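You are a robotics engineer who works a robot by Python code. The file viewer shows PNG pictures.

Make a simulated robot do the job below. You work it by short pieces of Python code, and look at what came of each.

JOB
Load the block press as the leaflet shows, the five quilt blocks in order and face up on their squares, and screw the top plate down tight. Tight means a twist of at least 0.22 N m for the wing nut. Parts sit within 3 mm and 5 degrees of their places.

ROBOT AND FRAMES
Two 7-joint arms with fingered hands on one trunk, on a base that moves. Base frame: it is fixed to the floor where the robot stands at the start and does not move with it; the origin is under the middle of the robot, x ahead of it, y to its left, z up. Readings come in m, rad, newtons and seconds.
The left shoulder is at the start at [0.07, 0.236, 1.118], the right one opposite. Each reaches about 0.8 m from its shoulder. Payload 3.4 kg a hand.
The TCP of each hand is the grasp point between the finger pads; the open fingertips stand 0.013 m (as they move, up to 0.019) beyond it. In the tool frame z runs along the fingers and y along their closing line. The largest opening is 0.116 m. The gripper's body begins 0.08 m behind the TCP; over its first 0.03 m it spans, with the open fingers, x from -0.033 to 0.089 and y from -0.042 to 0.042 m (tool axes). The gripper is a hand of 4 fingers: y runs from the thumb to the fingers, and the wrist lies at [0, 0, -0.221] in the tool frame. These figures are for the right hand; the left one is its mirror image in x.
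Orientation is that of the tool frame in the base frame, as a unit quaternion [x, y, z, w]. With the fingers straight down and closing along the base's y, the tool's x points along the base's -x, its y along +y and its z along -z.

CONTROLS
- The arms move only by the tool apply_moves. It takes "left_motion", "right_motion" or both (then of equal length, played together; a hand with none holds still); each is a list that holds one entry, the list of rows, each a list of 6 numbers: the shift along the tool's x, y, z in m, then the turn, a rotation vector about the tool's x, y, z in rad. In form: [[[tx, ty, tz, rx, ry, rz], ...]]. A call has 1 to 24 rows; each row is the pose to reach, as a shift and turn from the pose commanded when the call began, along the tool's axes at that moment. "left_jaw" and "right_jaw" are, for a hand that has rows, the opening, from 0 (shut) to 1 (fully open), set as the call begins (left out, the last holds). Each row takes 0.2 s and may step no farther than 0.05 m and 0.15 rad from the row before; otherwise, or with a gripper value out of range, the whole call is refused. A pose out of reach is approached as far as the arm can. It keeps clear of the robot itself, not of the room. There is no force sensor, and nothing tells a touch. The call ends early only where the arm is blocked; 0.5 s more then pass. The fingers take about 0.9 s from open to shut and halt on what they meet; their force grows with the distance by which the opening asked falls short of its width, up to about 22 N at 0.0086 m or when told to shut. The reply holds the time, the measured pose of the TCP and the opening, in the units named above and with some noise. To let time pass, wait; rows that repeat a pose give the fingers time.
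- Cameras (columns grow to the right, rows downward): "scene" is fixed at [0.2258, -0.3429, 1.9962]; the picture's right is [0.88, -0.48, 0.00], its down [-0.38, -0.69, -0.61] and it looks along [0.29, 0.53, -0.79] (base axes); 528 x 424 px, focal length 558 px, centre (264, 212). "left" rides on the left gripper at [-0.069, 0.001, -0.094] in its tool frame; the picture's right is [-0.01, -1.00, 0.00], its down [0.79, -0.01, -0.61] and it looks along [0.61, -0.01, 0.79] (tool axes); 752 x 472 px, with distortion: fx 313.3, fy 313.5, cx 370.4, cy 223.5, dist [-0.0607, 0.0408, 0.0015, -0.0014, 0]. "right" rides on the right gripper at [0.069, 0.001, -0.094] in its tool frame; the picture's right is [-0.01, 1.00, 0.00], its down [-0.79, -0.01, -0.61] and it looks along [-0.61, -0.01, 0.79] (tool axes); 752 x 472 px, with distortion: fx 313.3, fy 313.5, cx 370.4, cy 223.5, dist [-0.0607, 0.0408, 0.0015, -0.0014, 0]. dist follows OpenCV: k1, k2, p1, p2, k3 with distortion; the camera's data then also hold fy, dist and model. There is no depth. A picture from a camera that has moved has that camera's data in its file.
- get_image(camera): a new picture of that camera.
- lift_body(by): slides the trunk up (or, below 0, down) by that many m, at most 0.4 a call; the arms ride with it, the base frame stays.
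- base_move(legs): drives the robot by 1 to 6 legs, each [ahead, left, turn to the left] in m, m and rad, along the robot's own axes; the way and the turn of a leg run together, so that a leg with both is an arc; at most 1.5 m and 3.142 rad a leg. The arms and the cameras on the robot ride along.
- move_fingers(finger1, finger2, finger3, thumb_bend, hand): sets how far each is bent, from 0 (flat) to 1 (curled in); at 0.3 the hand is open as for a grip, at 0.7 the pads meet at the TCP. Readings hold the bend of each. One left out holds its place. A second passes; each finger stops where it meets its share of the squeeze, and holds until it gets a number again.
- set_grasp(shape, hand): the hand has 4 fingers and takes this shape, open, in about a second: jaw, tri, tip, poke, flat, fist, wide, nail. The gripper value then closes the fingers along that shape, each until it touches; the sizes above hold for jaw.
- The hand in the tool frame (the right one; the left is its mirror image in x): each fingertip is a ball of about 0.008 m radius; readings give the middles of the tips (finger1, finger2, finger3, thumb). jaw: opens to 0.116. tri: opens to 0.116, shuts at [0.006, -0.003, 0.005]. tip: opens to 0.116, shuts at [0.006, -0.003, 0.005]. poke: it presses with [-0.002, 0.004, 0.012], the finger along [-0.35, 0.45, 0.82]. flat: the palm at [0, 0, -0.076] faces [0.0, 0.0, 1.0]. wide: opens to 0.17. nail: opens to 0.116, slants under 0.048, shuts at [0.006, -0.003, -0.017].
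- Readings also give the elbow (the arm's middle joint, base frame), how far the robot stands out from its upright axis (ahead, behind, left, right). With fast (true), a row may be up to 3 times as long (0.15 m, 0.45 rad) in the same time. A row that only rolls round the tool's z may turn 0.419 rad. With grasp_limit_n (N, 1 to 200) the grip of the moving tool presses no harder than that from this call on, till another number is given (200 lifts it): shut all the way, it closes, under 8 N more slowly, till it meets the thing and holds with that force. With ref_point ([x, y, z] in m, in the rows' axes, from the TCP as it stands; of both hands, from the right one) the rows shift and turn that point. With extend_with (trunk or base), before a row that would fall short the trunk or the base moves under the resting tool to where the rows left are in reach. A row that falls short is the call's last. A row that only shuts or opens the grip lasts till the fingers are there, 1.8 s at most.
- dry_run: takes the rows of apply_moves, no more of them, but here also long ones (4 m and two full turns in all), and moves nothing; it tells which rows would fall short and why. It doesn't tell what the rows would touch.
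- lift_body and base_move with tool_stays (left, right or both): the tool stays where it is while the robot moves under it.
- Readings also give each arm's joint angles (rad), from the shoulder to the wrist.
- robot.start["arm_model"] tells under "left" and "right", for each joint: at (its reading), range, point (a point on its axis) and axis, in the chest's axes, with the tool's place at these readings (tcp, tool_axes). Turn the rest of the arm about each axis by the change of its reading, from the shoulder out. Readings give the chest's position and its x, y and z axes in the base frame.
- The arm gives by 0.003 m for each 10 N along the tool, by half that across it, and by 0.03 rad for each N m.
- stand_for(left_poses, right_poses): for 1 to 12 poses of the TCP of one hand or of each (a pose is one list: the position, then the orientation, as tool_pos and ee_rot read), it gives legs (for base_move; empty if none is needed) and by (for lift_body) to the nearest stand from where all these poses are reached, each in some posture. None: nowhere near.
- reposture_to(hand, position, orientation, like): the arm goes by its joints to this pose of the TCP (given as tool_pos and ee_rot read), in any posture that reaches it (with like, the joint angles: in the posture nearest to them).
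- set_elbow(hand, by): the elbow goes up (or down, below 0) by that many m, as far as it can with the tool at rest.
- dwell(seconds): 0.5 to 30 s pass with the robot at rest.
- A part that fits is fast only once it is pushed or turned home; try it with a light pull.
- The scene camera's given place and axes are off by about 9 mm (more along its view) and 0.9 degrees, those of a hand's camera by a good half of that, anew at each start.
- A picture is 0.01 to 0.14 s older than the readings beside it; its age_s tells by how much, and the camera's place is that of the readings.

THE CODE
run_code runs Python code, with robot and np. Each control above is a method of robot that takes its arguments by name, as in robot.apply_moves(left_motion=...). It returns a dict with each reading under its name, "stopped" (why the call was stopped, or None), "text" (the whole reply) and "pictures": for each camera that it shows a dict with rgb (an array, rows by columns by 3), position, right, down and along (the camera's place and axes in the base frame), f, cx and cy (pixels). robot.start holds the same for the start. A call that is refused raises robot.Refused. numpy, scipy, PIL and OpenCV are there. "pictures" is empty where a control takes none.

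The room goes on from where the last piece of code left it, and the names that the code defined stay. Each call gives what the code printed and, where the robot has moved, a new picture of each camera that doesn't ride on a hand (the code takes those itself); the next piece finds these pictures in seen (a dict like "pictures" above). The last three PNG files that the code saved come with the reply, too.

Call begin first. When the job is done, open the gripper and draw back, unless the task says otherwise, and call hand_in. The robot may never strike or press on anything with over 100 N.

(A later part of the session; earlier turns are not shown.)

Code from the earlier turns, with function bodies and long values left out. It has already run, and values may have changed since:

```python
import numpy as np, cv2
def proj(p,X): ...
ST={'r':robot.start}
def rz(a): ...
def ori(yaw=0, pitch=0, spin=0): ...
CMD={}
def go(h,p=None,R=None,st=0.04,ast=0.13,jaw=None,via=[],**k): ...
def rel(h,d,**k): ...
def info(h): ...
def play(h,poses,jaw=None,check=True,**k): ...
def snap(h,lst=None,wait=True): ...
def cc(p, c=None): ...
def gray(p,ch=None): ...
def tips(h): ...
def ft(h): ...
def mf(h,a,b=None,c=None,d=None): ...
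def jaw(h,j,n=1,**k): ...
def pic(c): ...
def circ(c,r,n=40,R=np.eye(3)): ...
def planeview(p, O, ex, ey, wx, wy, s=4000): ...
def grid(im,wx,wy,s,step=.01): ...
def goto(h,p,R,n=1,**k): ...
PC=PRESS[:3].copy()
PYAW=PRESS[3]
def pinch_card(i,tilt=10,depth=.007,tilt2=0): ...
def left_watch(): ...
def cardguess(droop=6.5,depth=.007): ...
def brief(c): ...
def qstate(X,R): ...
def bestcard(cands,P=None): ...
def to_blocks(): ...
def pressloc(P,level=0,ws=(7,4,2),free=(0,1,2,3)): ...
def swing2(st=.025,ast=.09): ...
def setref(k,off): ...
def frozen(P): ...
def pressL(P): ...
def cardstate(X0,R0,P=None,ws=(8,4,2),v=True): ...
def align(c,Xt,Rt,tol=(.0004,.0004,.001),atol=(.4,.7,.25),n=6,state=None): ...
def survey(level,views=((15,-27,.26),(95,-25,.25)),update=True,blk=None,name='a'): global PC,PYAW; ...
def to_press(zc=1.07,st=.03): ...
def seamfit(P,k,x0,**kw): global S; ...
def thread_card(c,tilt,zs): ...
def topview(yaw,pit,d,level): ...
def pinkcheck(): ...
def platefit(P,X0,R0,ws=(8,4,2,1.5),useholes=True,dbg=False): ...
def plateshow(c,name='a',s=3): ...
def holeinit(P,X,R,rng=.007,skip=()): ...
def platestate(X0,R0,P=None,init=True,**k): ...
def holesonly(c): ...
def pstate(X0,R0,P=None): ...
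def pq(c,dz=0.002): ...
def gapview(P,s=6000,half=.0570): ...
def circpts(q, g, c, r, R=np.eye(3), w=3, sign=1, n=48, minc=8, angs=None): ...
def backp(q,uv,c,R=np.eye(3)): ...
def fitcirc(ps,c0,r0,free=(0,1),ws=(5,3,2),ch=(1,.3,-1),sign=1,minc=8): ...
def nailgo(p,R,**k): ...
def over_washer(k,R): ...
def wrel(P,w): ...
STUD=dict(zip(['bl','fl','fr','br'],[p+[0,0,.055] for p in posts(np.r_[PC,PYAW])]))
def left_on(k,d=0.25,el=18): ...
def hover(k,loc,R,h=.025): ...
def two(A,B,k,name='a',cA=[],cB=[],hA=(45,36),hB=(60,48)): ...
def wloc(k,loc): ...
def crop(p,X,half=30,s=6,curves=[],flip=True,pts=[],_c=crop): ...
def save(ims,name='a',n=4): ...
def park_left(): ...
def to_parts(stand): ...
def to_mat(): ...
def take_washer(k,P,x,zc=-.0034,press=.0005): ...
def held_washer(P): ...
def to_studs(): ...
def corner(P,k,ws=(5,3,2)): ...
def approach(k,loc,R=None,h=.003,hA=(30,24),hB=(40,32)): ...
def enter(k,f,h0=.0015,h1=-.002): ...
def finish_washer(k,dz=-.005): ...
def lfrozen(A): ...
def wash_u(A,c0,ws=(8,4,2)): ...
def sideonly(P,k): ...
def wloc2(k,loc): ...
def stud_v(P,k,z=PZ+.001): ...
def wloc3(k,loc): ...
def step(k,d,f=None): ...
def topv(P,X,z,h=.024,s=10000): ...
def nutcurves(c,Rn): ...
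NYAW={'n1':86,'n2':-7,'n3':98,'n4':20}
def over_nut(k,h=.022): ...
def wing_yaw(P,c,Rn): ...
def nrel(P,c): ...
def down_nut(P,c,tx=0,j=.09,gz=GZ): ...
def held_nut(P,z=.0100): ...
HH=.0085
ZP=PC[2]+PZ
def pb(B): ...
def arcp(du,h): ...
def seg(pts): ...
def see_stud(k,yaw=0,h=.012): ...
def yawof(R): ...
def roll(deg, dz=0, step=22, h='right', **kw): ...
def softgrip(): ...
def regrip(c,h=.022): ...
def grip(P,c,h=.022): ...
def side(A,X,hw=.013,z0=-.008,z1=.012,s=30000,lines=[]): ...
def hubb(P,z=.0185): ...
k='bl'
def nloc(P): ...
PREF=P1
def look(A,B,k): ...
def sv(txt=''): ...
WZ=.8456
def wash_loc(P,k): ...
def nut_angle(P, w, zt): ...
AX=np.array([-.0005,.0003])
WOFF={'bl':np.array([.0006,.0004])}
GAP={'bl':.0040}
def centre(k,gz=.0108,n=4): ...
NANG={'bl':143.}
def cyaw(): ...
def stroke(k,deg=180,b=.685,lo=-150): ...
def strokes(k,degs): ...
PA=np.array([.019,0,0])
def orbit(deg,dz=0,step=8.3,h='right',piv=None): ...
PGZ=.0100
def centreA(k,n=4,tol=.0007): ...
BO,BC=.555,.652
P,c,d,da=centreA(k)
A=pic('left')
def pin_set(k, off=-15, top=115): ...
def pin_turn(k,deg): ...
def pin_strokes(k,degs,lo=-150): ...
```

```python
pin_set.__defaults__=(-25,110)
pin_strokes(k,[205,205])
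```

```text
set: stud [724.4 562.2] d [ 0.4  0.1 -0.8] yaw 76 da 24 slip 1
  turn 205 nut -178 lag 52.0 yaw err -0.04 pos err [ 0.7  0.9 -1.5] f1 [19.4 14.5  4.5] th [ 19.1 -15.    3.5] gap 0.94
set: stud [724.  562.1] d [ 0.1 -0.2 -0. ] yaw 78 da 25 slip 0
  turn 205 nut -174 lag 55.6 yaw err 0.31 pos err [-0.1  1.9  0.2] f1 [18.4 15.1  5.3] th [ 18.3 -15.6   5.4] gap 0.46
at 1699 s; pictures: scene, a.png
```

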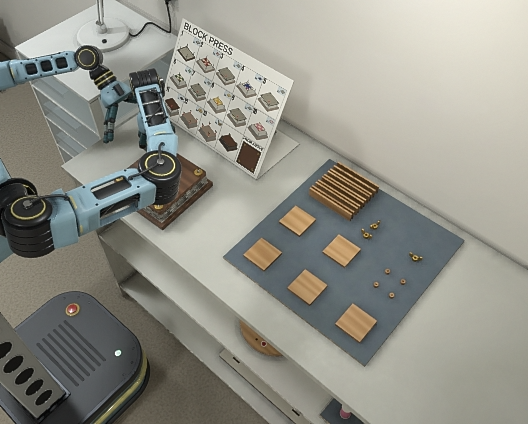

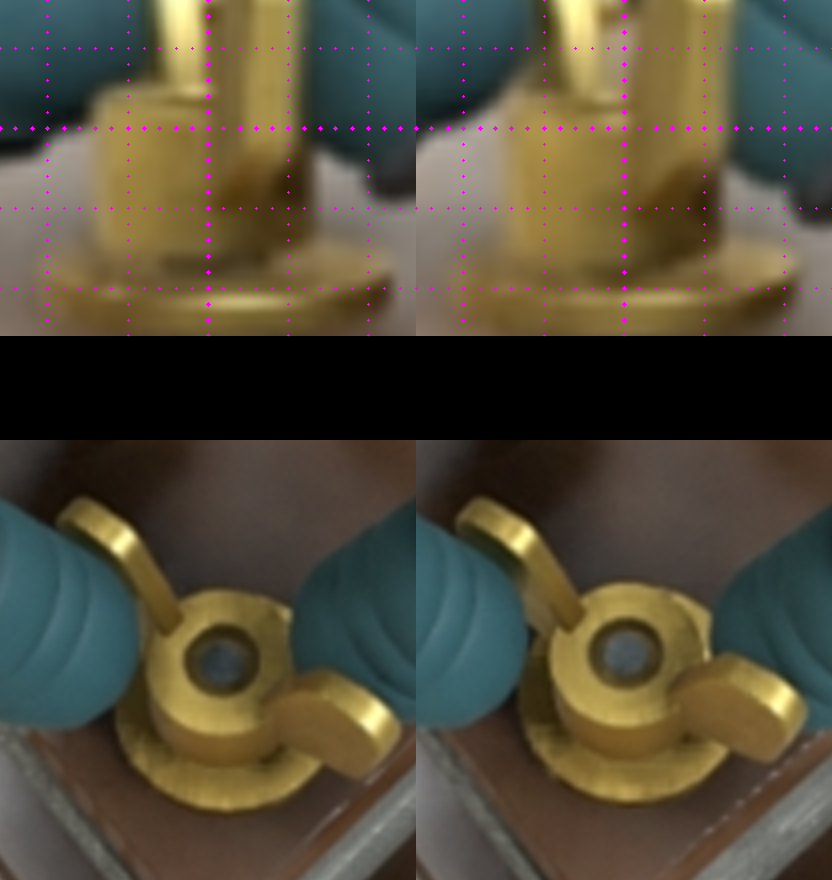

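```python
def shift_px(A0,A1,uv,hw=14,m=8):
    x,y=int(uv[0]),int(uv[1]);g0=gray(A0).astype(np.float32);g1=gray(A1).astype(np.float32)
    r=cv2.matchTemplate(g1[y-hw-m:y+hw+m,x-hw-m:x+hw+m],g0[y-hw:y+hw,x-hw:x+hw],cv2.TM_CCOEFF_NORMED);j,i=np.unravel_index(np.argmax(r),r.shape)
    def sub(a,b,c): return .5*(a-c)/(a-2*b+c)
    dx=i-m+(sub(*r[j,i-1:i+2]) if 0<i<2*m else 0);dy=j-m+(sub(*r[j-1:j+2,i]) if 0<j<2*m else 0);return np.array([dx,dy])
def set_press(k,yaw):
    global PC,PYAW
    off={'bl':(1,1),'br':(1,-1),'fl':(-1,1),'fr':(-1,-1)};PYAW=yaw;PC=np.r_[STUD[k][:2]-(rz(yaw)@np.r_[np.array(off[k])*.075,0])[:2],PC[2]]
    for q in off: STUD[q]=np.r_[PC[:2]+(rz(yaw)@np.r_[np.array(off[q])*.075,0])[:2],.8552]
PC0=np.array(PC).copy();set_press('bl',3.5)
pin_set(k);A0=pic('left');cs=[PC+rz(PYAW)@[a,.1,-.008] for a in(.1,-.1)];uvs=[proj(cc(A0),X)[0] for X in cs];print(uvs)
def press_moved(A): return np.concatenate([shift_px(A0,A,uv) for uv in uvs]).round(1)
A,B=pin_turn(k,50);print(press_moved(A))
for i in range(10):
    A,B=pin_turn(k,16);m=press_moved(A);print('     press px',m);t=tips('right')
    lag=NANG[k]-cyaw();lag=(lag+30)%180-30
    if np.abs(m).max()>1.5 or lag>61: break
save([side(A,STUD[k],z0=-.013,z1=.008,s=16000),crop(B,B['tool'][0]+B['tool'][1]@[.019,0,.008],(52,55),4),A['rgb'][::-1,::-1]])
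```

```text
set: stud [723.2 561.2] d [0.3 0.3 0.1] yaw 84 da 24 slip 0
[array([403.6471, 112.8441]), array([ 91.4108, 120.7838])]
  turn 50 nut -20 lag 55.1 yaw err 0.04 pos err [ 0.2  1.6 -1. ] f1 [18.9 15.2  4.4] th [ 18.3 -15.3   4.2] gap 0.41
[ 0.1 -0.2  0.   0.1]
  turn 16 nut -15 lag 56.0 yaw err 0.15 pos err [-0.1  1.8 -1.3] f1 [18.9 16.   4.3] th [ 19.  -15.4   4.7] gap 0.36
     press px [ 0.  -0.2 -0.2 -0.1]
  turn 16 nut -22 lag 49.9 yaw err 0.3 pos err [ 0.2  0.1 -0.6] f1 [18.9 17.1  5.4] th [ 21.  -14.4   6.8] gap 0.3
     press px [-0.3 -0.2 -1.  -0.1]
  turn 16 nut -16 lag 49.9 yaw err 0.25 pos err [ 0.3  1.1 -0.8] f1 [19.2 13.5  4.5] th [ 18.9 -13.9   3. ] gap 0.26
     press px [ 0.  -0.2 -0.1  0.1]
  turn 16 nut -13 lag 53.1 yaw err 0.06 pos err [-0.7  1.5 -0.4] f1 [19.5 14.5  3.6] th [ 18.2 -14.6   3.6] gap 0.22
     press px [0.  0.  0.3 0.4]
  turn 16 nut -19 lag 50.1 yaw err 0.0 pos err [-0.3  1.7 -0.5] f1 [19.8 11.9  4.3] th [ 21.6 -17.8   5.8] gap 0.17
     press px [-0.1  0.1  0.1  0.3]
  turn 16 nut -11 lag 55.2 yaw err -0.06 pos err [-0.5  0.7  0.3] f1 [19.1 16.8  6.1] th [ 17.4 -14.6   4.2] gap 0.14
     press px [ 0.1 -0.3 -0.1 -0. ]
  turn 16 nut -17 lag 54.3 yaw err -0.14 pos err [-1.3  0.7 -1.2] f1 [19.6 17.1  5.1] th [ 19.  -15.1   3.8] gap 0.09
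     press px [ 0.  -0.4 -0.5 -0.2]
  turn 16 nut -16 lag 54.1 yaw err 0.06 pos err [0.5 2.1 0.4] f1 [19.  15.6  5.2] th [ 19.3 -15.    4.3] gap 0.05
     press px [ 0.2 -0.3  0.2  0.2]
  turn 16 nut -15 lag 55.0 yaw err 0.17 pos err [ 0.6  1.8 -0.4] f1 [19.1 15.4  4.3] th [ 17.5 -15.    4.7] gap 0.01
     press px [-0.1 -0.1 -0.1  0.1]
  turn 16 nut -18 lag 52.9 yaw err 0.23 pos err [ 1.4  2.1 -0.6] f1 [19.  15.6  5.3] th [ 16.1 -13.6   6.7] gap -0.05
     press px [ 0.2 -0.1  0.4  0.2]
at 1728 s; pictures: scene, a.png
```

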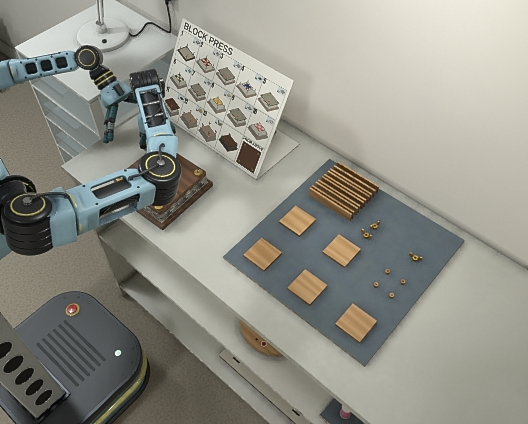

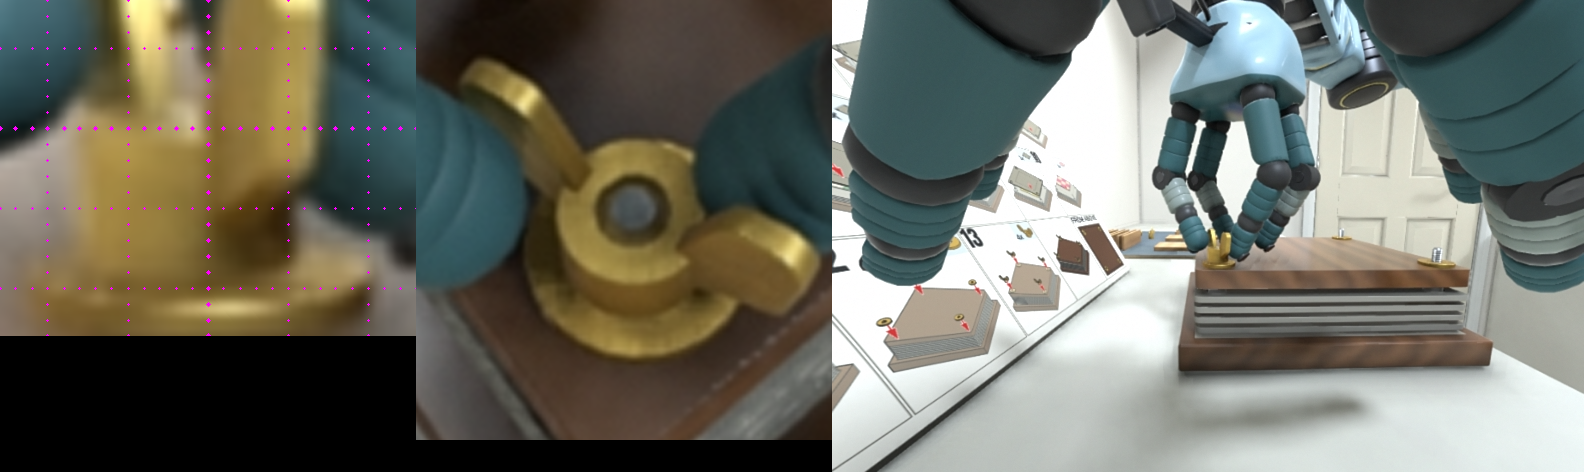

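```python
def creep(k,n=10,first=45,st=16,lo=-152):
    global A0
    pin_set(k);A0=pic('left');done=False
    for i in range(n+1):
        A,B=pin_turn(k,first if i==0 else st);m=press_moved(A);print('     press px',m)
        lag=NANG[k]-cyaw();lag=(lag+30)%180-30
        if np.abs(m).max()>1.6 or lag>61: done=True;break
        if cyaw()-st<lo: break
    save([side(A,STUD[k],z0=-.013,z1=.008,s=16000),crop(B,B['tool'][0]+B['tool'][1]@[.019,0,.008],(52,55),4),A['rgb'][::-1,::-1]]);return done
creep(k)
```

```text
set: stud [724.5 561.9] d [ 0.4 -0.2  0.6] yaw 87 da 24 slip 5
  turn 45 nut -16 lag 54.0 yaw err 0.19 pos err [-0.   1.1 -0.8] f1 [18.7 14.6  4.3] th [ 17.8 -13.6   5.2] gap -0.08
     press px [ 0.1 -0.2  0.1  0.1]
  turn 16 nut -15 lag 55.0 yaw err 0.21 pos err [ 0.8  1.5 -0.4] f1 [19.6 15.5  4.5] th [ 19.7 -14.6   5.1] gap -0.12
     press px [ 0.2 -0.3  0.2  0.1]
  turn 16 nut -16 lag 55.1 yaw err 0.1 pos err [-0.6  2.  -0.8] f1 [18.5 16.9  4. ] th [ 15.6 -13.6   6.1] gap -0.16
     press px [ 0.2 -0.4 -0.1 -0.1]
  turn 16 nut -16 lag 55.1 yaw err 0.11 pos err [ 0.7  1.6 -0.1] f1 [19.  16.   5.1] th [ 18.1 -15.    5.5] gap -0.21
     press px [ 0.1 -0.3  0.1  0. ]
  turn 16 nut -18 lag 53.1 yaw err 0.11 pos err [-0.   2.2 -0.8] f1 [18.8 13.6  4.5] th [ 19.5 -15.3   3.9] gap -0.26
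     press px [-0.   0.   0.2  0.3]
  turn 16 nut -16 lag 53.0 yaw err 0.15 pos err [ 0.7  1.5 -1.3] f1 [18.8 13.6  4.5] th [ 19.5 -15.4   4.7] gap -0.3
     press px [-0.  -0.1 -0.2  0. ]
  turn 16 nut -16 lag 53.0 yaw err 0.13 pos err [-0.1  2.   1. ] f1 [19.4 16.3  5.7] th [ 17.  -15.7   4.7] gap -0.34
     press px [ 0.1 -0.2  0.2  0.1]
  turn 16 nut -17 lag 52.1 yaw err 0.09 pos err [0.5 1.3 0.3] f1 [19.3 13.1  4. ] th [ 17.3 -15.1   4.1] gap -0.39
     press px [-0.1 -0.   0.1  0.3]
  turn 16 nut -17 lag 51.1 yaw err 0.09 pos err [0.3 1.4 0.4] f1 [18.6 15.2  4.7] th [ 19.3 -15.4   4.9] gap -0.44
     press px [ 0.2 -0.2  0.4  0.3]
  turn 16 nut -14 lag 53.2 yaw err 0.02 pos err [ 0.5  0.9 -0.1] f1 [19.4 17.1  4.4] th [ 18.4 -14.5   4.2] gap -0.48
     press px [ 0.2 -0.4  0.  -0. ]
  turn 16 nut -17 lag 52.2 yaw err -0.02 pos err [ 0.1  0.1 -1.7] f1 [19.3 14.9  4.3] th [ 18.4 -14.5   4.2] gap -0.52
     press px [-0.1  0.  -0.3  0.1]
at 1755 s; pictures: scene, a.png
```

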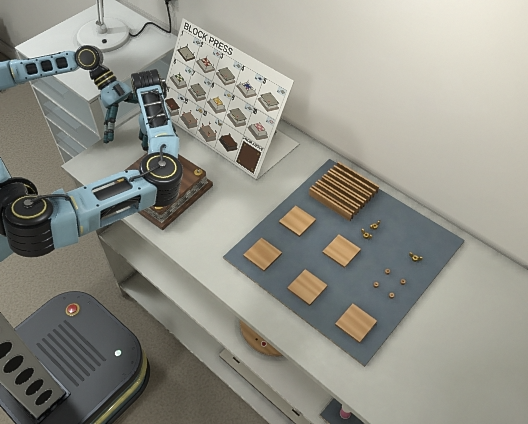

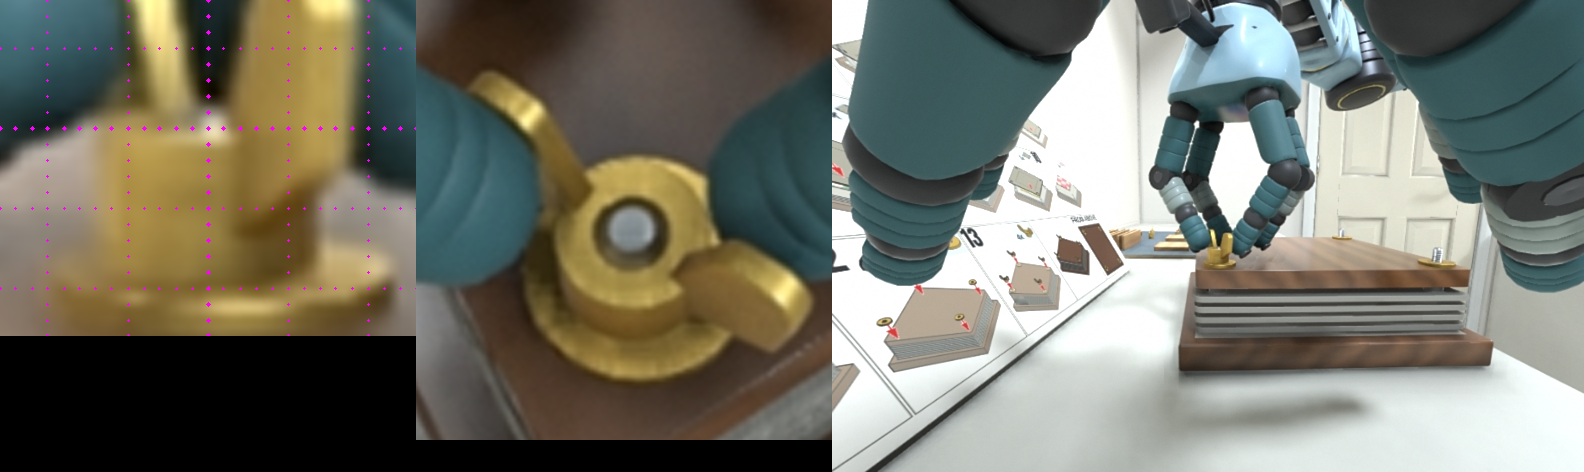

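```python
mf('right',BO);orbit(110);As=[snap('left') for i in range(4)];A=dict(As[0]);A['rgb']=np.mean([a['rgb'] for a in As],0).astype(np.uint8)
ex=rz(PYAW)@[-1,0,0];O=PC+rz(PYAW)@[0,.09,0];wx=(-.11,.11);wy=(-.065,.02);s=8000
im=grid(planeview(A,O,ex,(0,0,-1),wx,wy,s),wx,wy,s,.005)
save([im,side(A,STUD[k],hw=.02,z0=-.016,z1=.012,s=24000)],'a',1)
```

```text
at 1762 s; pictures: scene, a.png
```

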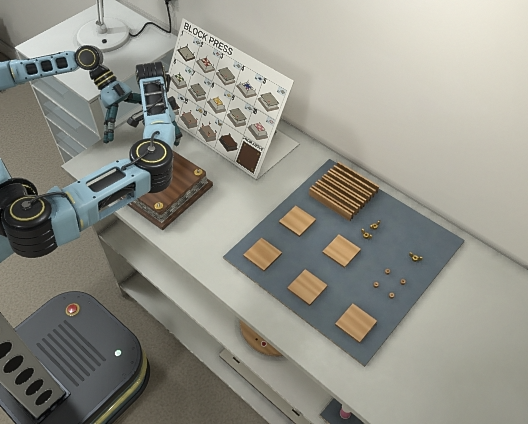

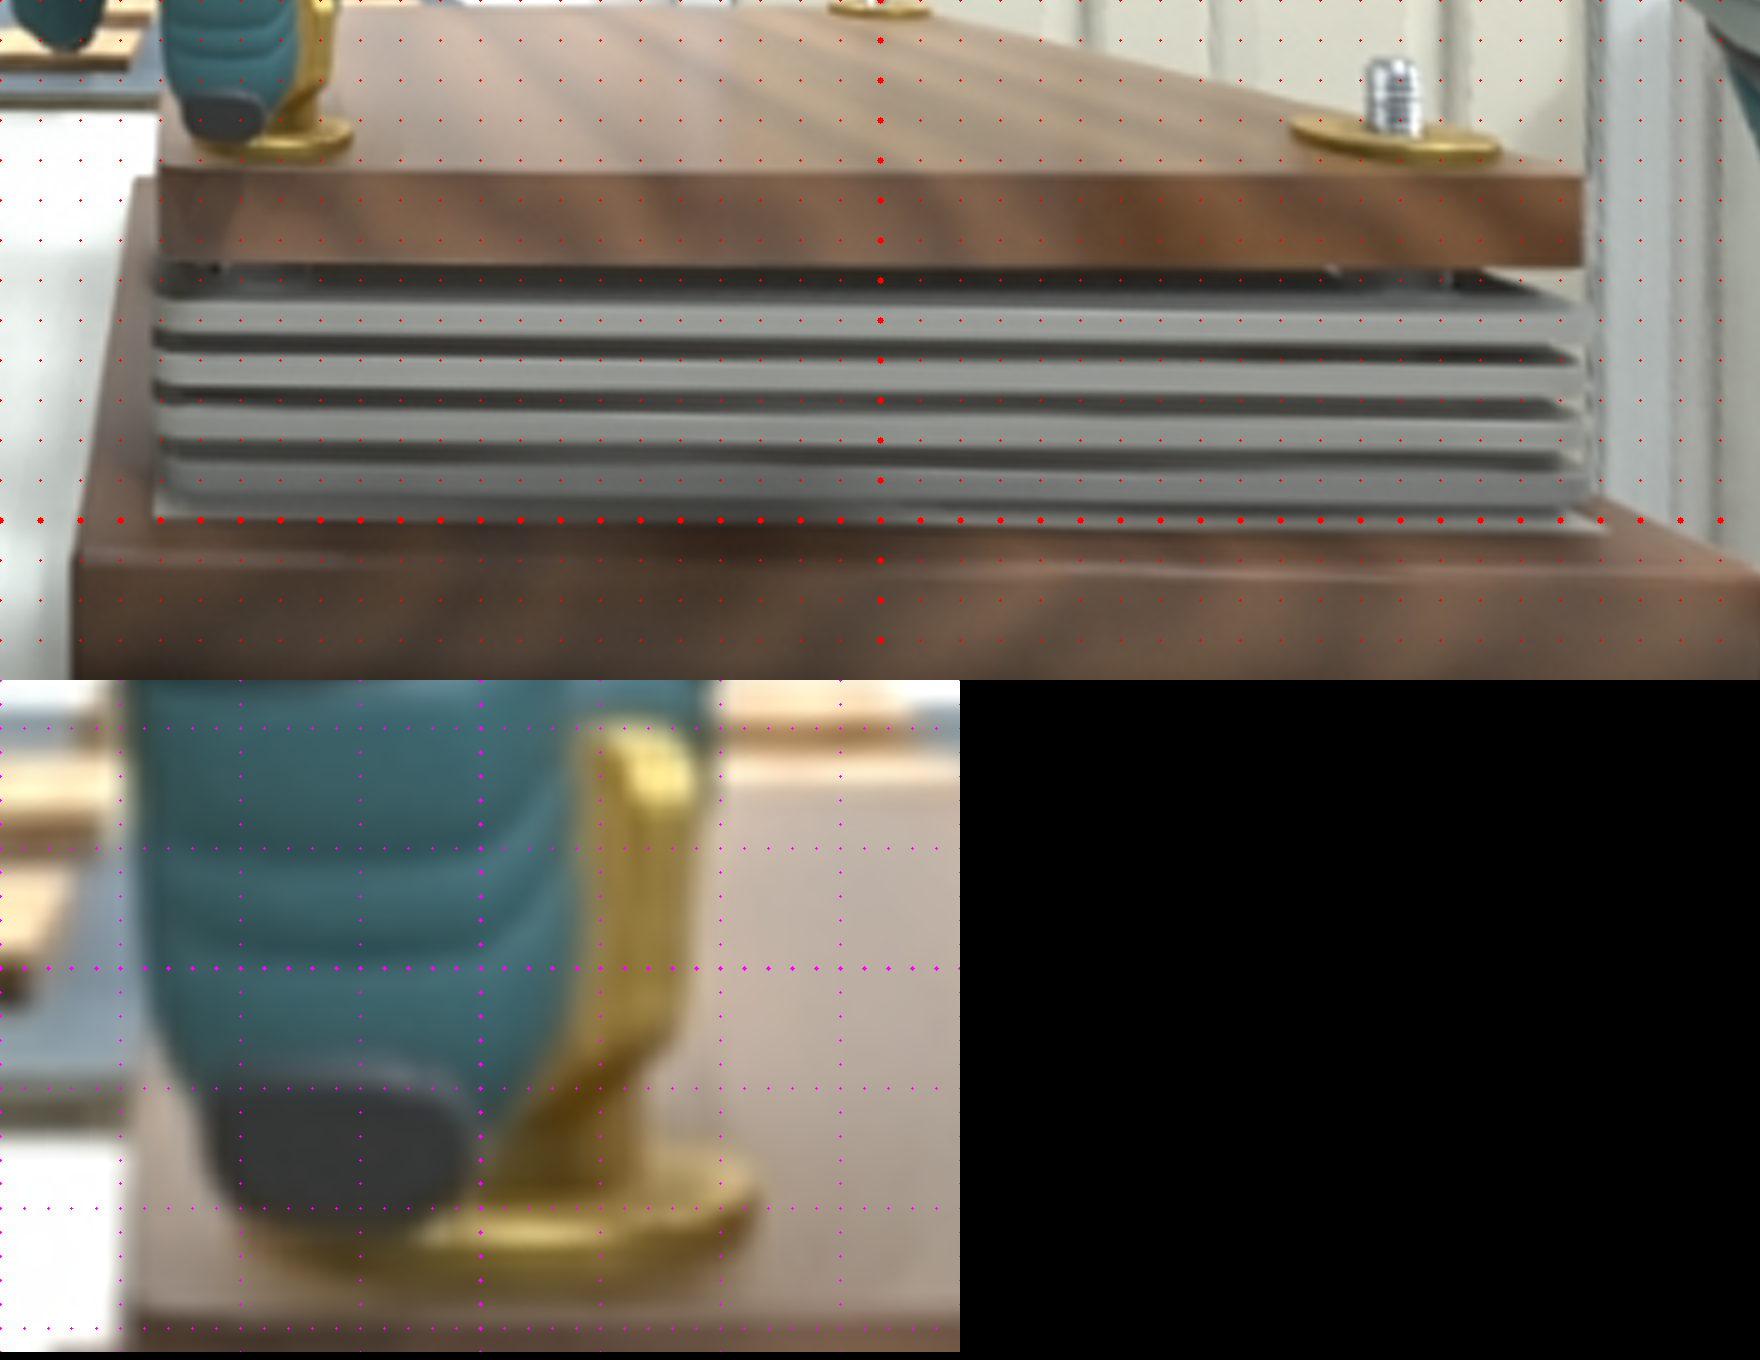

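```python
print(creep(k))
```

```text
set: stud [723.9 562. ] d [-0.2  0.3 -0.2] yaw 90 da 25 slip 1
  turn 45 nut -15 lag 55.0 yaw err 0.05 pos err [ 0.5 -0.3 -0.5] f1 [19.1 14.5  4.6] th [ 19.1 -13.8   3.8] gap -0.56
     press px [0.1 0.  0.1 0.2]
  turn 16 nut -16 lag 55.0 yaw err 0.03 pos err [0.4 0.  0.2] f1 [19.1 14.5  4.6] th [ 19.1 -13.8   3.8] gap -0.61
     press px [-0.   0.1 -0.   0.1]
  turn 16 nut -15 lag 55.8 yaw err 0.22 pos err [-0.1  1.   0.2] f1 [18.8 15.3  4.4] th [ 18.9 -15.4   3.8] gap -0.65
     press px [-0.1 -0.1 -0.5 -0.1]
  turn 16 nut -17 lag 55.0 yaw err 0.07 pos err [0.6 2.5 0.5] f1 [18.8 15.3  4.4] th [ 18.9 -15.4   3.8] gap -0.7
     press px [ 0.2 -0.2  0.   0. ]
  turn 16 nut -14 lag 56.9 yaw err 0.16 pos err [-0.2  1.4  0.8] f1 [18.2 16.2  5. ] th [ 19.7 -17.2   5.7] gap -0.74
     press px [ 0.2 -0.2  0.2  0.2]
  turn 16 nut -14 lag 58.8 yaw err 0.21 pos err [-0.4  1.6  0.6] f1 [19.1 15.9  4.6] th [ 18.5 -14.8   3.2] gap -0.78
     press px [ 0.1 -0.3 -0.1 -0. ]
  turn 16 nut -16 lag 58.9 yaw err 0.15 pos err [-0.6  1.2  0.1] f1 [19.1 15.9  4.6] th [ 18.5 -14.8   3.2] gap -0.82
     press px [ 0.  -0.  -0.   0.1]
  turn 16 nut -17 lag 57.8 yaw err 0.27 pos err [0.4 1.4 1. ] f1 [19.  14.8  6.1] th [ 19.8 -16.3   6.4] gap -0.87
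     press px [ 0.1 -0.1 -0.3 -0. ]
  turn 16 nut -14 lag 59.7 yaw err 0.35 pos err [0.9 1.6 0.8] f1 [18.9 15.2  5.2] th [ 19.4 -16.6   5.7] gap -0.91
     press px [ 0.4 -0.5  0.1 -0. ]
  turn 16 nut -15 lag 60.9 yaw err 0.08 pos err [-0.6  1.9  0.6] f1 [18.8 16.3  4.7] th [ 18.5 -15.1   2.7] gap -0.95
     press px [-0.2  0.2  0.2  0.4]
  turn 16 nut -14 lag 62.8 yaw err 0.22 pos err [-0.   1.2  0.5] f1 [18.8 16.3  4.7] th [ 18.2 -16.4   4.5] gap -0.99
     press px [-0.2  0.3 -0.   0.3]
True
at 1785 s; pictures: scene, a.png
```

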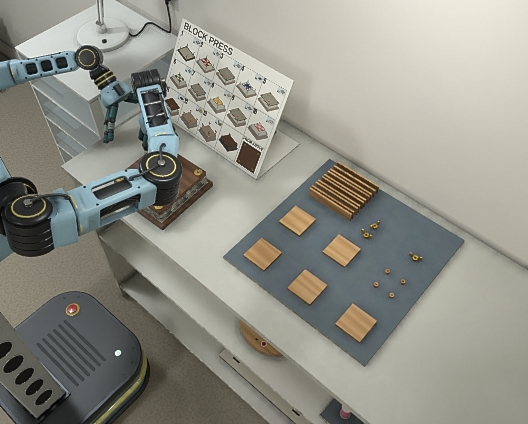

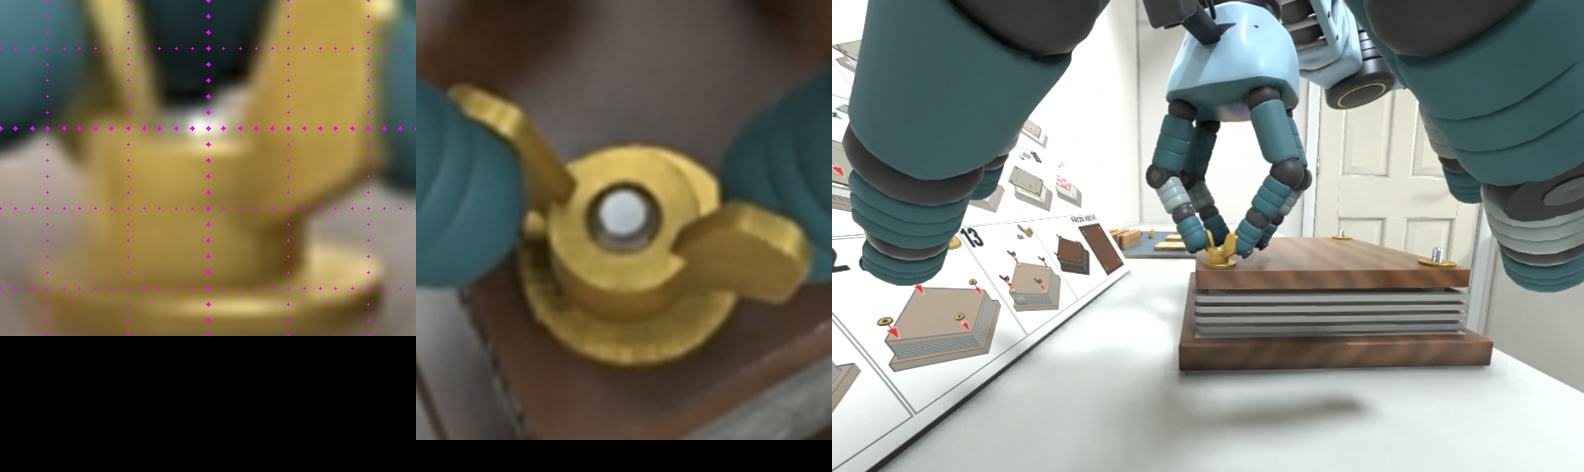

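```python
def avgpic(h,n=4):
    ps=[snap(h) for i in range(n)];P=dict(ps[0]);P['rgb']=np.mean([p['rgb'] for p in ps],0).round().astype(np.uint8);P['yaw']=np.degrees(np.angle(np.mean([np.exp(1j*np.radians(yawof(p['tool'][1]))) for p in ps])));return P
def fingermask(im):
    im=cv2.GaussianBlur(im,(5,5),0).astype(float);r,g,b=im[...,0],im[...,1],im[...,2];s=im.sum(2)+1
    return ((r-g)/s>.025)&((g-b)/s<.075)   # wood
def spring(P1,P2,dbg=False):
    # turn of the camera over the plate between two pictures (deg, + is counter-clockwise)
    q2=dict(P2)
    for kk in('position','right','down','along'): q2[kk]=P1[kk]
    wx=(-.12,.12);s=3000;O=np.r_[PC[:2],ZP];ims=[planeview(p,O,(1,0,0),(0,1,0),wx,wx,s) for p in(P1,q2)]
    m=[cv2.morphologyEx(fingermask(i).astype(np.uint8),cv2.MORPH_OPEN,np.ones((7,7))) for i in ims];M=m[0]&m[1]
    X,Y=np.meshgrid(np.arange(wx[0],wx[1],1/s),np.arange(wx[0],wx[1],1/s));L=np.stack([X,Y,0*X],-1)@rz(PYAW);M=cv2.erode(M,np.ones((21,21)))&(np.abs(L[...,:2]).max(-1)<.088)
    g=[cv2.GaussianBlur(i.astype(np.float32).mean(2),(0,0),1.5) for i in ims];g=[np.log(x+5) for x in g];g=[x-cv2.GaussianBlur(x,(0,0),6) for x in g]
    cc_,Wp=cv2.findTransformECC(g[0],g[1],np.eye(2,3,dtype=np.float32),cv2.MOTION_EUCLIDEAN,(3,100,1e-7),M.astype(np.uint8),1)
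    if dbg: save([ims[0],ims[1]*M[...,None]])
    return -np.degrees(np.arctan2(Wp[1,0],Wp[0,0])),cc_
L1=avgpic('right');q1=ST['r']['right_joint angles'];mf('right',BO);L2=avgpic('right');print(L1['yaw'],L2['yaw'],q1,ST['r']['right_joint angles'],(L2['tool'][0]-L1['tool'][0])*1000)
print(spring(L1,L2,True))
```

```text
-114.80062560548865 -114.97508453481991 [1.349, 0.302, -1.388, 1.342, 1.333, -1.627, 1.454] [1.349, 0.302, -1.389, 1.34, 1.333, -1.628, 1.456] [ 0.021  -1.2443  0.0926]
(np.float32(0.38173455), 0.6462809543007826)
at 1790 s; pictures: scene, a.png
```

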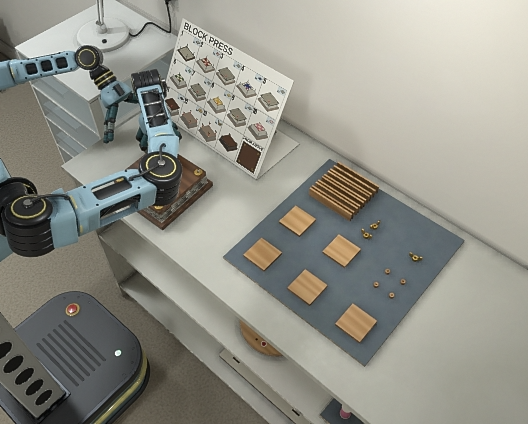

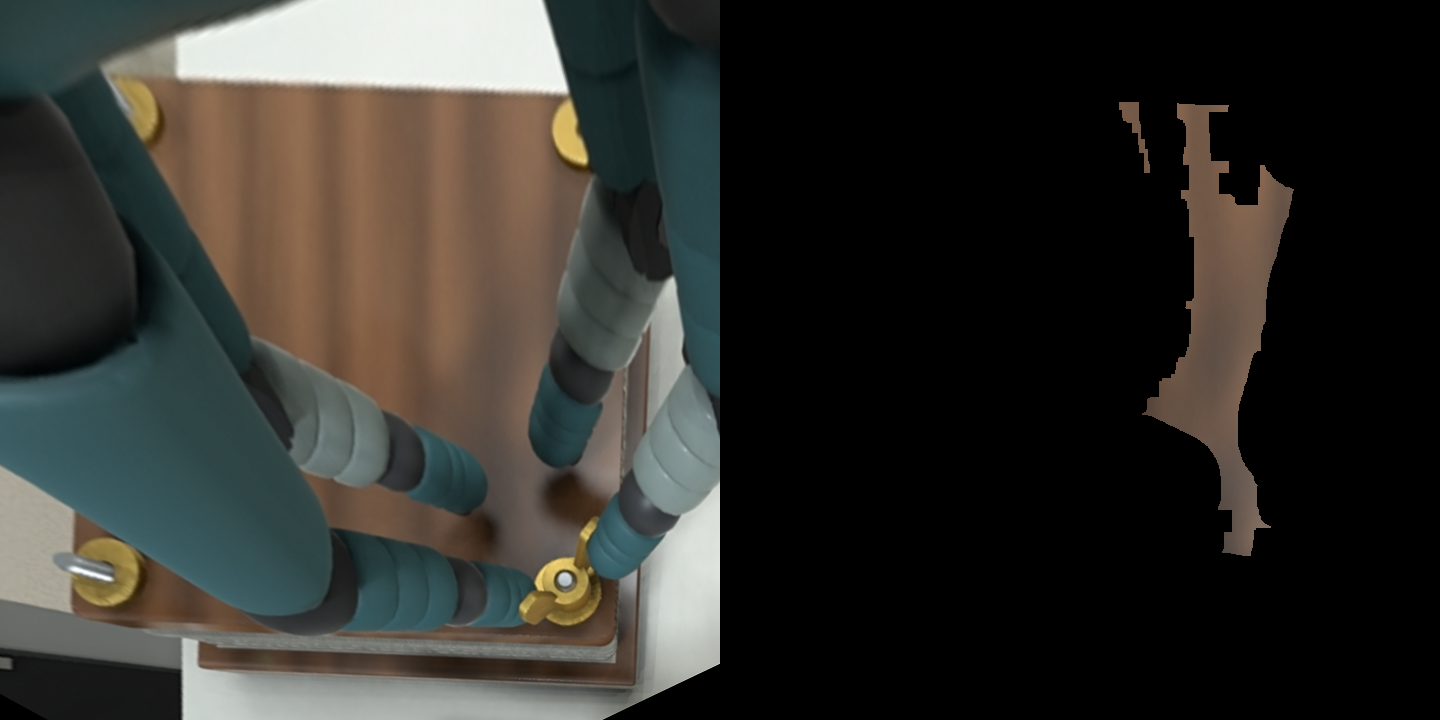

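```python
TURNS={'bl':5.6}
rel('right',(0,0,.04),st=.01);roll(-cyaw());jaw('right',.12,grasp_limit_n=200);ft('right')
to_parts((0.20,-0.10,60))
NYAW['n3']=98
P,c=over_nut('n3');nrel(P,c)
save([crop(P,c+[0,0,.004],(130,110),4,nutcurves(c,rz(NYAW['n3'])))])
```

```text
jaw gap 0.0119 bend [0.66, 0.67, 0.67, 0.65] [[18.9, 13.8, 3.9], [-19.1, 12.7, 4.7], [-18.9, -13.1, 5.4], [17.3, -13.5, 4.4]]
base [ 0.195 -0.082 59.24 ]
right pos [ 0.8786 -0.0985  0.921 ] err [-1.4161  1.4642  1.    ] roterr [-0.25 -0.07  0.04] gap 0.0137 q [1.241, 1.792, -1.262, 1.587, 1.637, -1.56, -0.728] elb [ 0.654 -0.305  1.148] chest 1.127
[ 0.9152 -0.1698  0.795   0.003 ] 0.36 [48] [ 0.9148 -0.1698  0.795   0.0071] 0.09 [45]
right pos [ 0.917 -0.171  0.828] err [ 0.5797  0.3388 -0.2   ] roterr [-0.09 -0.07 -0.1 ] gap 0.0137 q [1.206, 1.778, -1.557, 1.339, 1.723, -1.251, -2.705] elb [ 0.655 -0.306  1.14 ] chest 1.129
  hub in tool [-1.9   1.33 32.79] by size [-2.88  1.39 34.68] 0.03 [45] wing yaw [3.23 0.05] cmd-meas z 0.4
at 1817 s; pictures: scene, a.png
```

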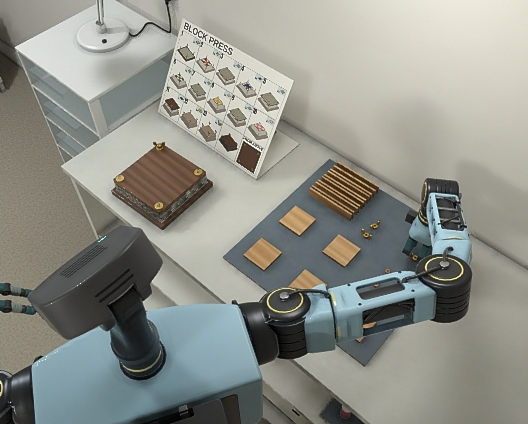

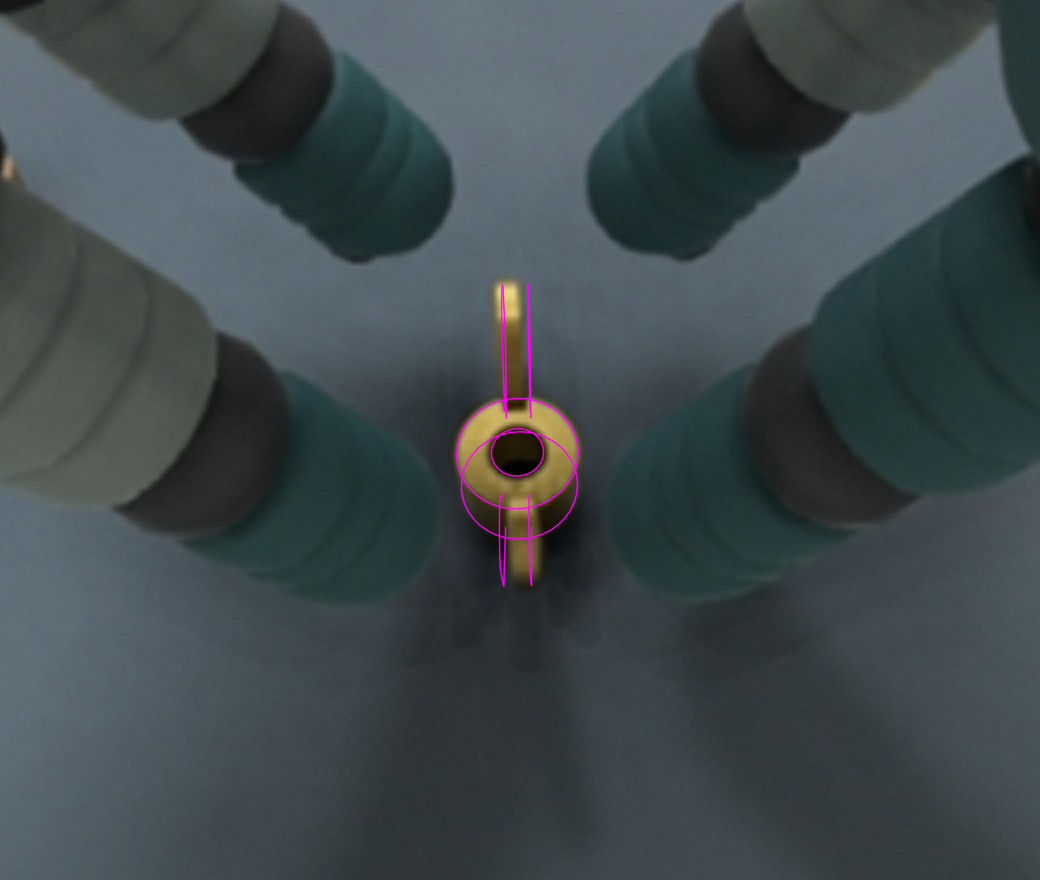

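```python
def take_nut(P,c):
    P,c=down_nut(P,c,tx=.006)
    jaw('right',0,grasp_limit_n=8);P1=snap('right');ft('right');nrel(P1,c)
    rel('right',(0,0,.024),st=.008,check=False);P2=snap('right');ft('right');nrel(P2,c+[0,0,.024])
    save([crop(p,p['tool'][0]+p['tool'][1]@[.006,0,.008],(70,80),4) for p in (P,P1,P2)]);return P2
P2=take_nut(P,c)
```

```text
hub in tool [-1.9   1.33 32.79] by size [-2.88  1.39 34.68] 0.03 [45] wing yaw [3.23 0.05] cmd-meas z 0.4
  hub in tool [ 7.66  1.01 12.62] by size [ 7.68  1.01 12.62] 0.06 [37] wing yaw [ 2.49 -0.51] cmd-meas z 2.1
  hub in tool [ 5.68 -0.2  11.2 ] by size [ 5.3  -0.18 11.84] 0.09 [42] wing yaw [ 2.36 -0.53] cmd-meas z 2.3
  hub in tool [ 6.2  -0.57 10.47] by size [ 7.15 -0.6   8.95] 0.07 [43] wing yaw [ 1.97 -0.39] cmd-meas z 2.7
  hub in tool [ 5.94 -1.29 11.67] by size [ 5.29 -1.27 12.84] 0.08 [39] wing yaw [ 1.28 -0.19] cmd-meas z 2.8
  hub in tool [ 5.63  0.09 12.29] by size [ 5.38  0.11 12.75] 0.07 [42] wing yaw [ 2.55 -0.54] cmd-meas z 1.3
jaw gap 0.01 bend [0.67, 0.67, 0.67, 0.66] [[18.6, 12.5, 5.5], [-19.0, 12.8, 5.1], [-19.3, -12.3, 5.2], [18.4, -12.4, 4.7]]
jaw gap 0.0 bend [0.7, 0.71, 0.71, 0.71] [[19.6, 7.7, 3.8], [-19.5, 4.5, 3.4], [-18.8, -5.6, 4.0], [18.4, -7.0, 3.6]]
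  hub in tool [ 5.66  0.18 12.24] by size [ 5.41  0.19 12.68] 0.06 [28] wing yaw [0.03 0.1 ] cmd-meas z 1.3
jaw gap 0.0 bend [0.7, 0.71, 0.71, 0.71] [[19.6, 7.7, 3.8], [-19.5, 4.5, 3.4], [-18.8, -5.6, 4.0], [18.4, -7.0, 3.6]]
  hub in tool [ 5.86  0.55 11.9 ] by size [ 4.84  0.5  14.06] 0.05 [10] wing yaw [-0.05 -0.23] cmd-meas z 1.7
at 1827 s; pictures: scene, a.png
```

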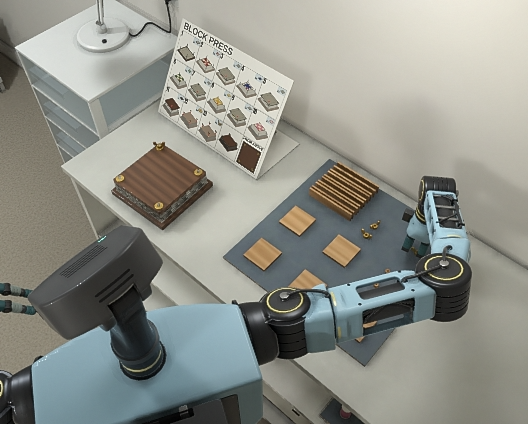

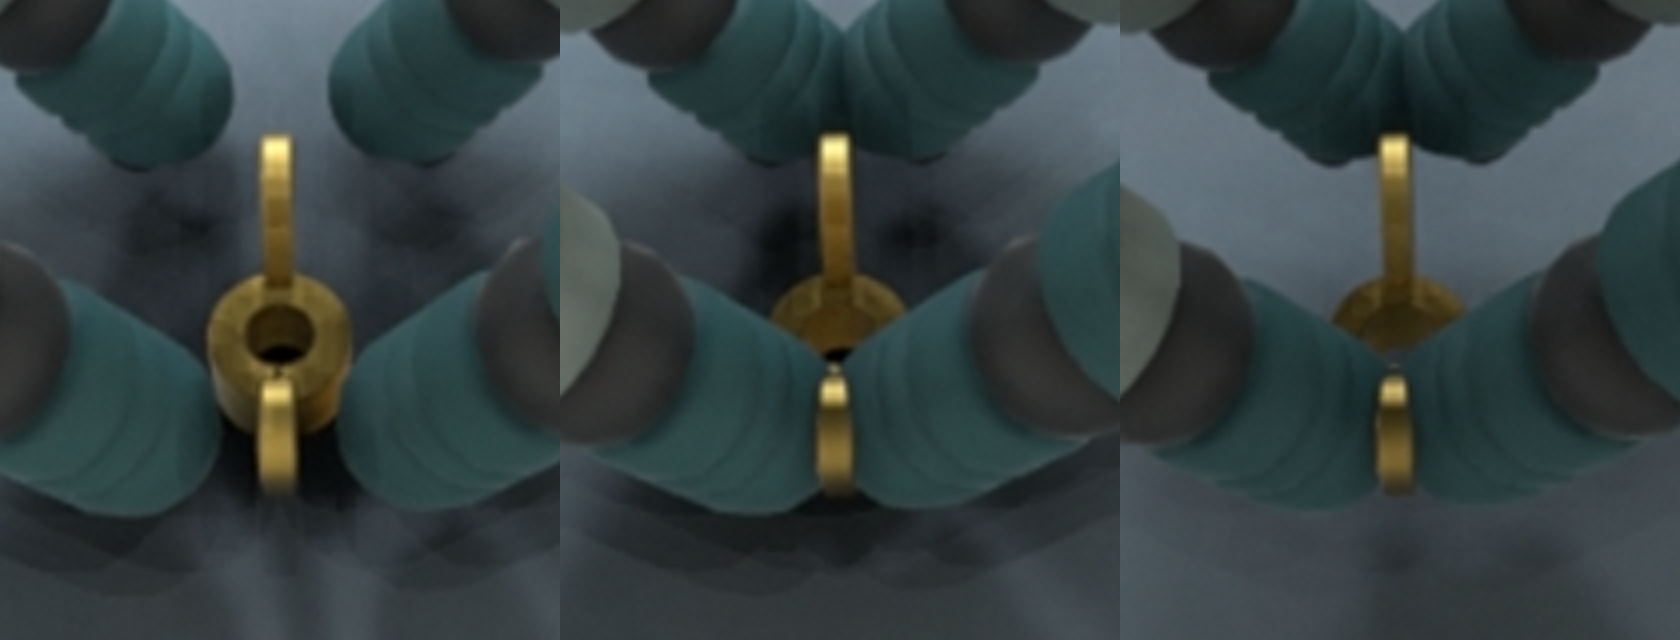

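```python
NB=np.array([.0058,.0002,.0205]);NREF=P2
to_studs()
def see_beside(k):
    global PREF
    R=ori(0);p=STUD[k]+[0,0,.012]-R@NB+[-.020,-.013,0]
    go('right',p+[0,0,.04],R,st=.03);left_on(k,d=.25,el=14);goto('right',p,R,st=.015);P1=snap('right');PREF=P1
    w,e,n=fitcirc([P1],STUD[k]-[0,0,.0096],.011,ws=(12,8,4,2));print(w,e,n,(w[:2]-STUD[k][:2])*1000)
    s=np.r_[w[:2],.8552];wx=(-.02,.02);A=pic('left')
    save([grid(planeview(P1,s,(0,-1,0),(-1,0,0),wx,wx,16000),wx,wx,16000,.005),crop(P1,s,(80,80),4,[circ(w[:3],.011)]),side(A,hubb(P1,.0205)+[-.0058,0,0],hw=.02,z0=-.008,z1=.024,s=16000)]);return s
k='fr';s=see_beside(k)
```

```text
base [0.196 0.588 0.054]
jaw gap 0.0003 bend [0.71, 0.71, 0.71, 0.71] [[19.6, 7.7, 3.8], [-19.5, 4.5, 3.4], [-18.8, -5.6, 4.0], [18.4, -7.0, 3.6]]
left pos [0.5844 0.5325 0.8913] err [ 0.0728 -0.8077  3.3715] roterr [-0.09 -0.05 -0.32] gap 0.1693 q [1.056, 0.604, -1.244, 2.026, 1.368, -1.115, -1.847] elb [0.48  0.96  1.022] chest 1.129
[0.5806 0.4058 0.8456 0.011 ] 0.03 [13] [-2.8193  2.5902]
at 1849 s; pictures: scene, a.png
```

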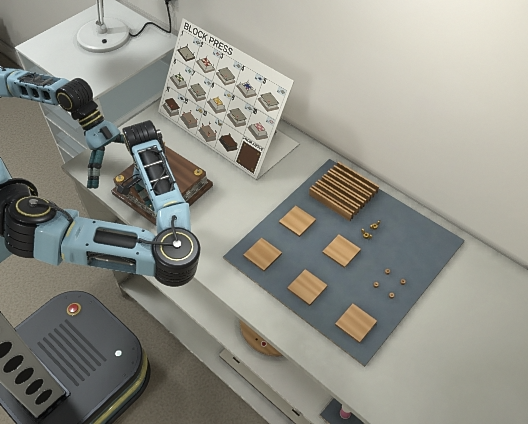

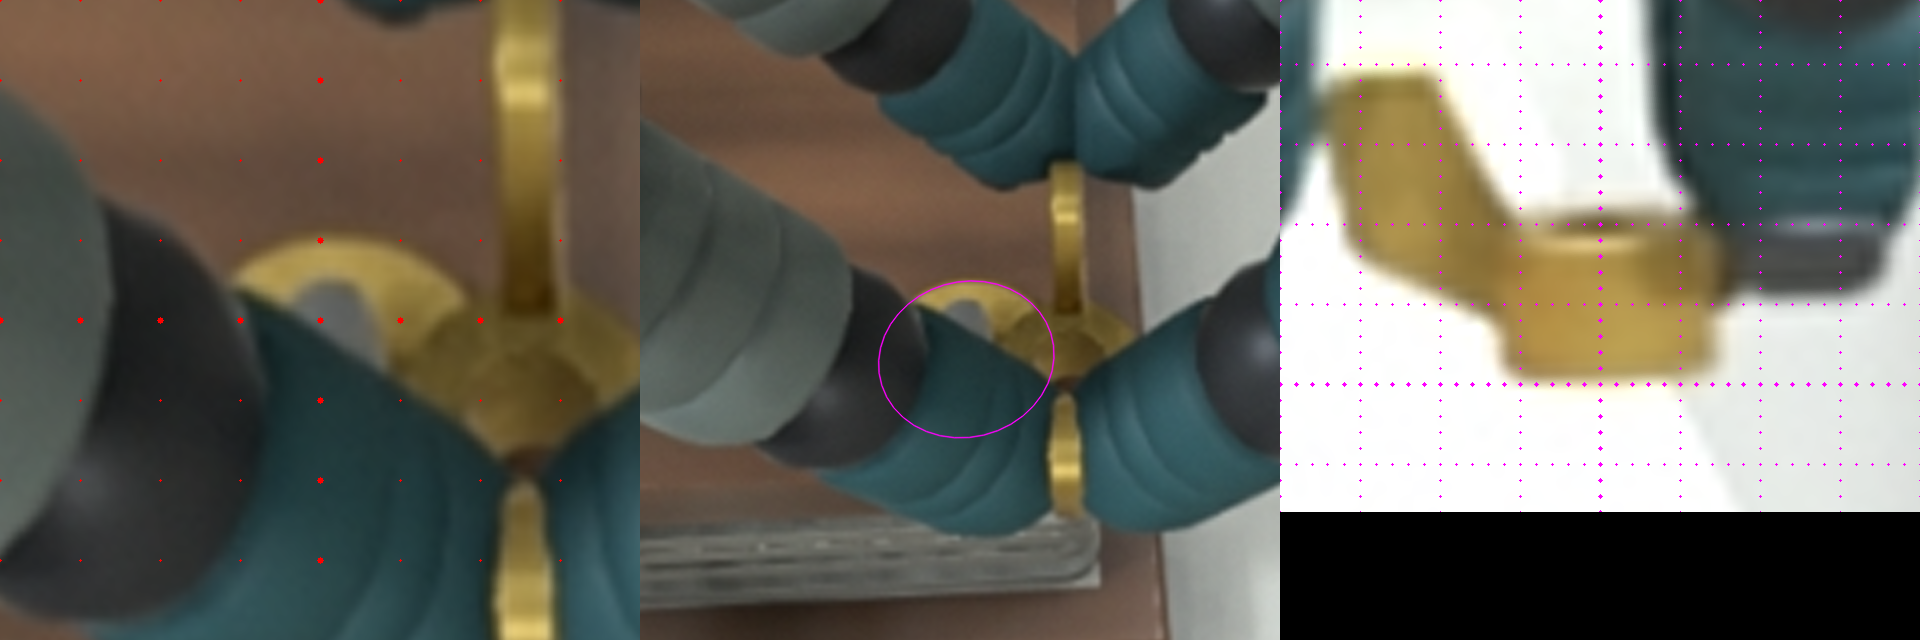

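```python
def stud_pic(k,s):
    global PREF
    P1=snap('right');PREF=P1
    w,e,n=fitcirc([P1],s-[0,0,.0096],.011,ws=(8,4,2));print(w,e,n,(w[:2]-STUD[k][:2])*1000)
    s=np.r_[w[:2],.8552];wx=(-.012,.012);A=pic('left')
    save([grid(planeview(P1,s,(0,-1,0),(-1,0,0),wx,wx,30000),wx,wx,30000,.002),crop(P1,s,(80,80),4,[circ(w[:3],.011)]),side(A,s,hw=.013,z0=-.013,z1=.008,s=24000)]);return s
rel('right',(-.010,.001,0));s=stud_pic(k,s)
```

```text
[0.5806 0.4062 0.8456 0.011 ] 0.08 [28] [-2.7744  2.9866]
at 1851 s; pictures: scene, a.png
```

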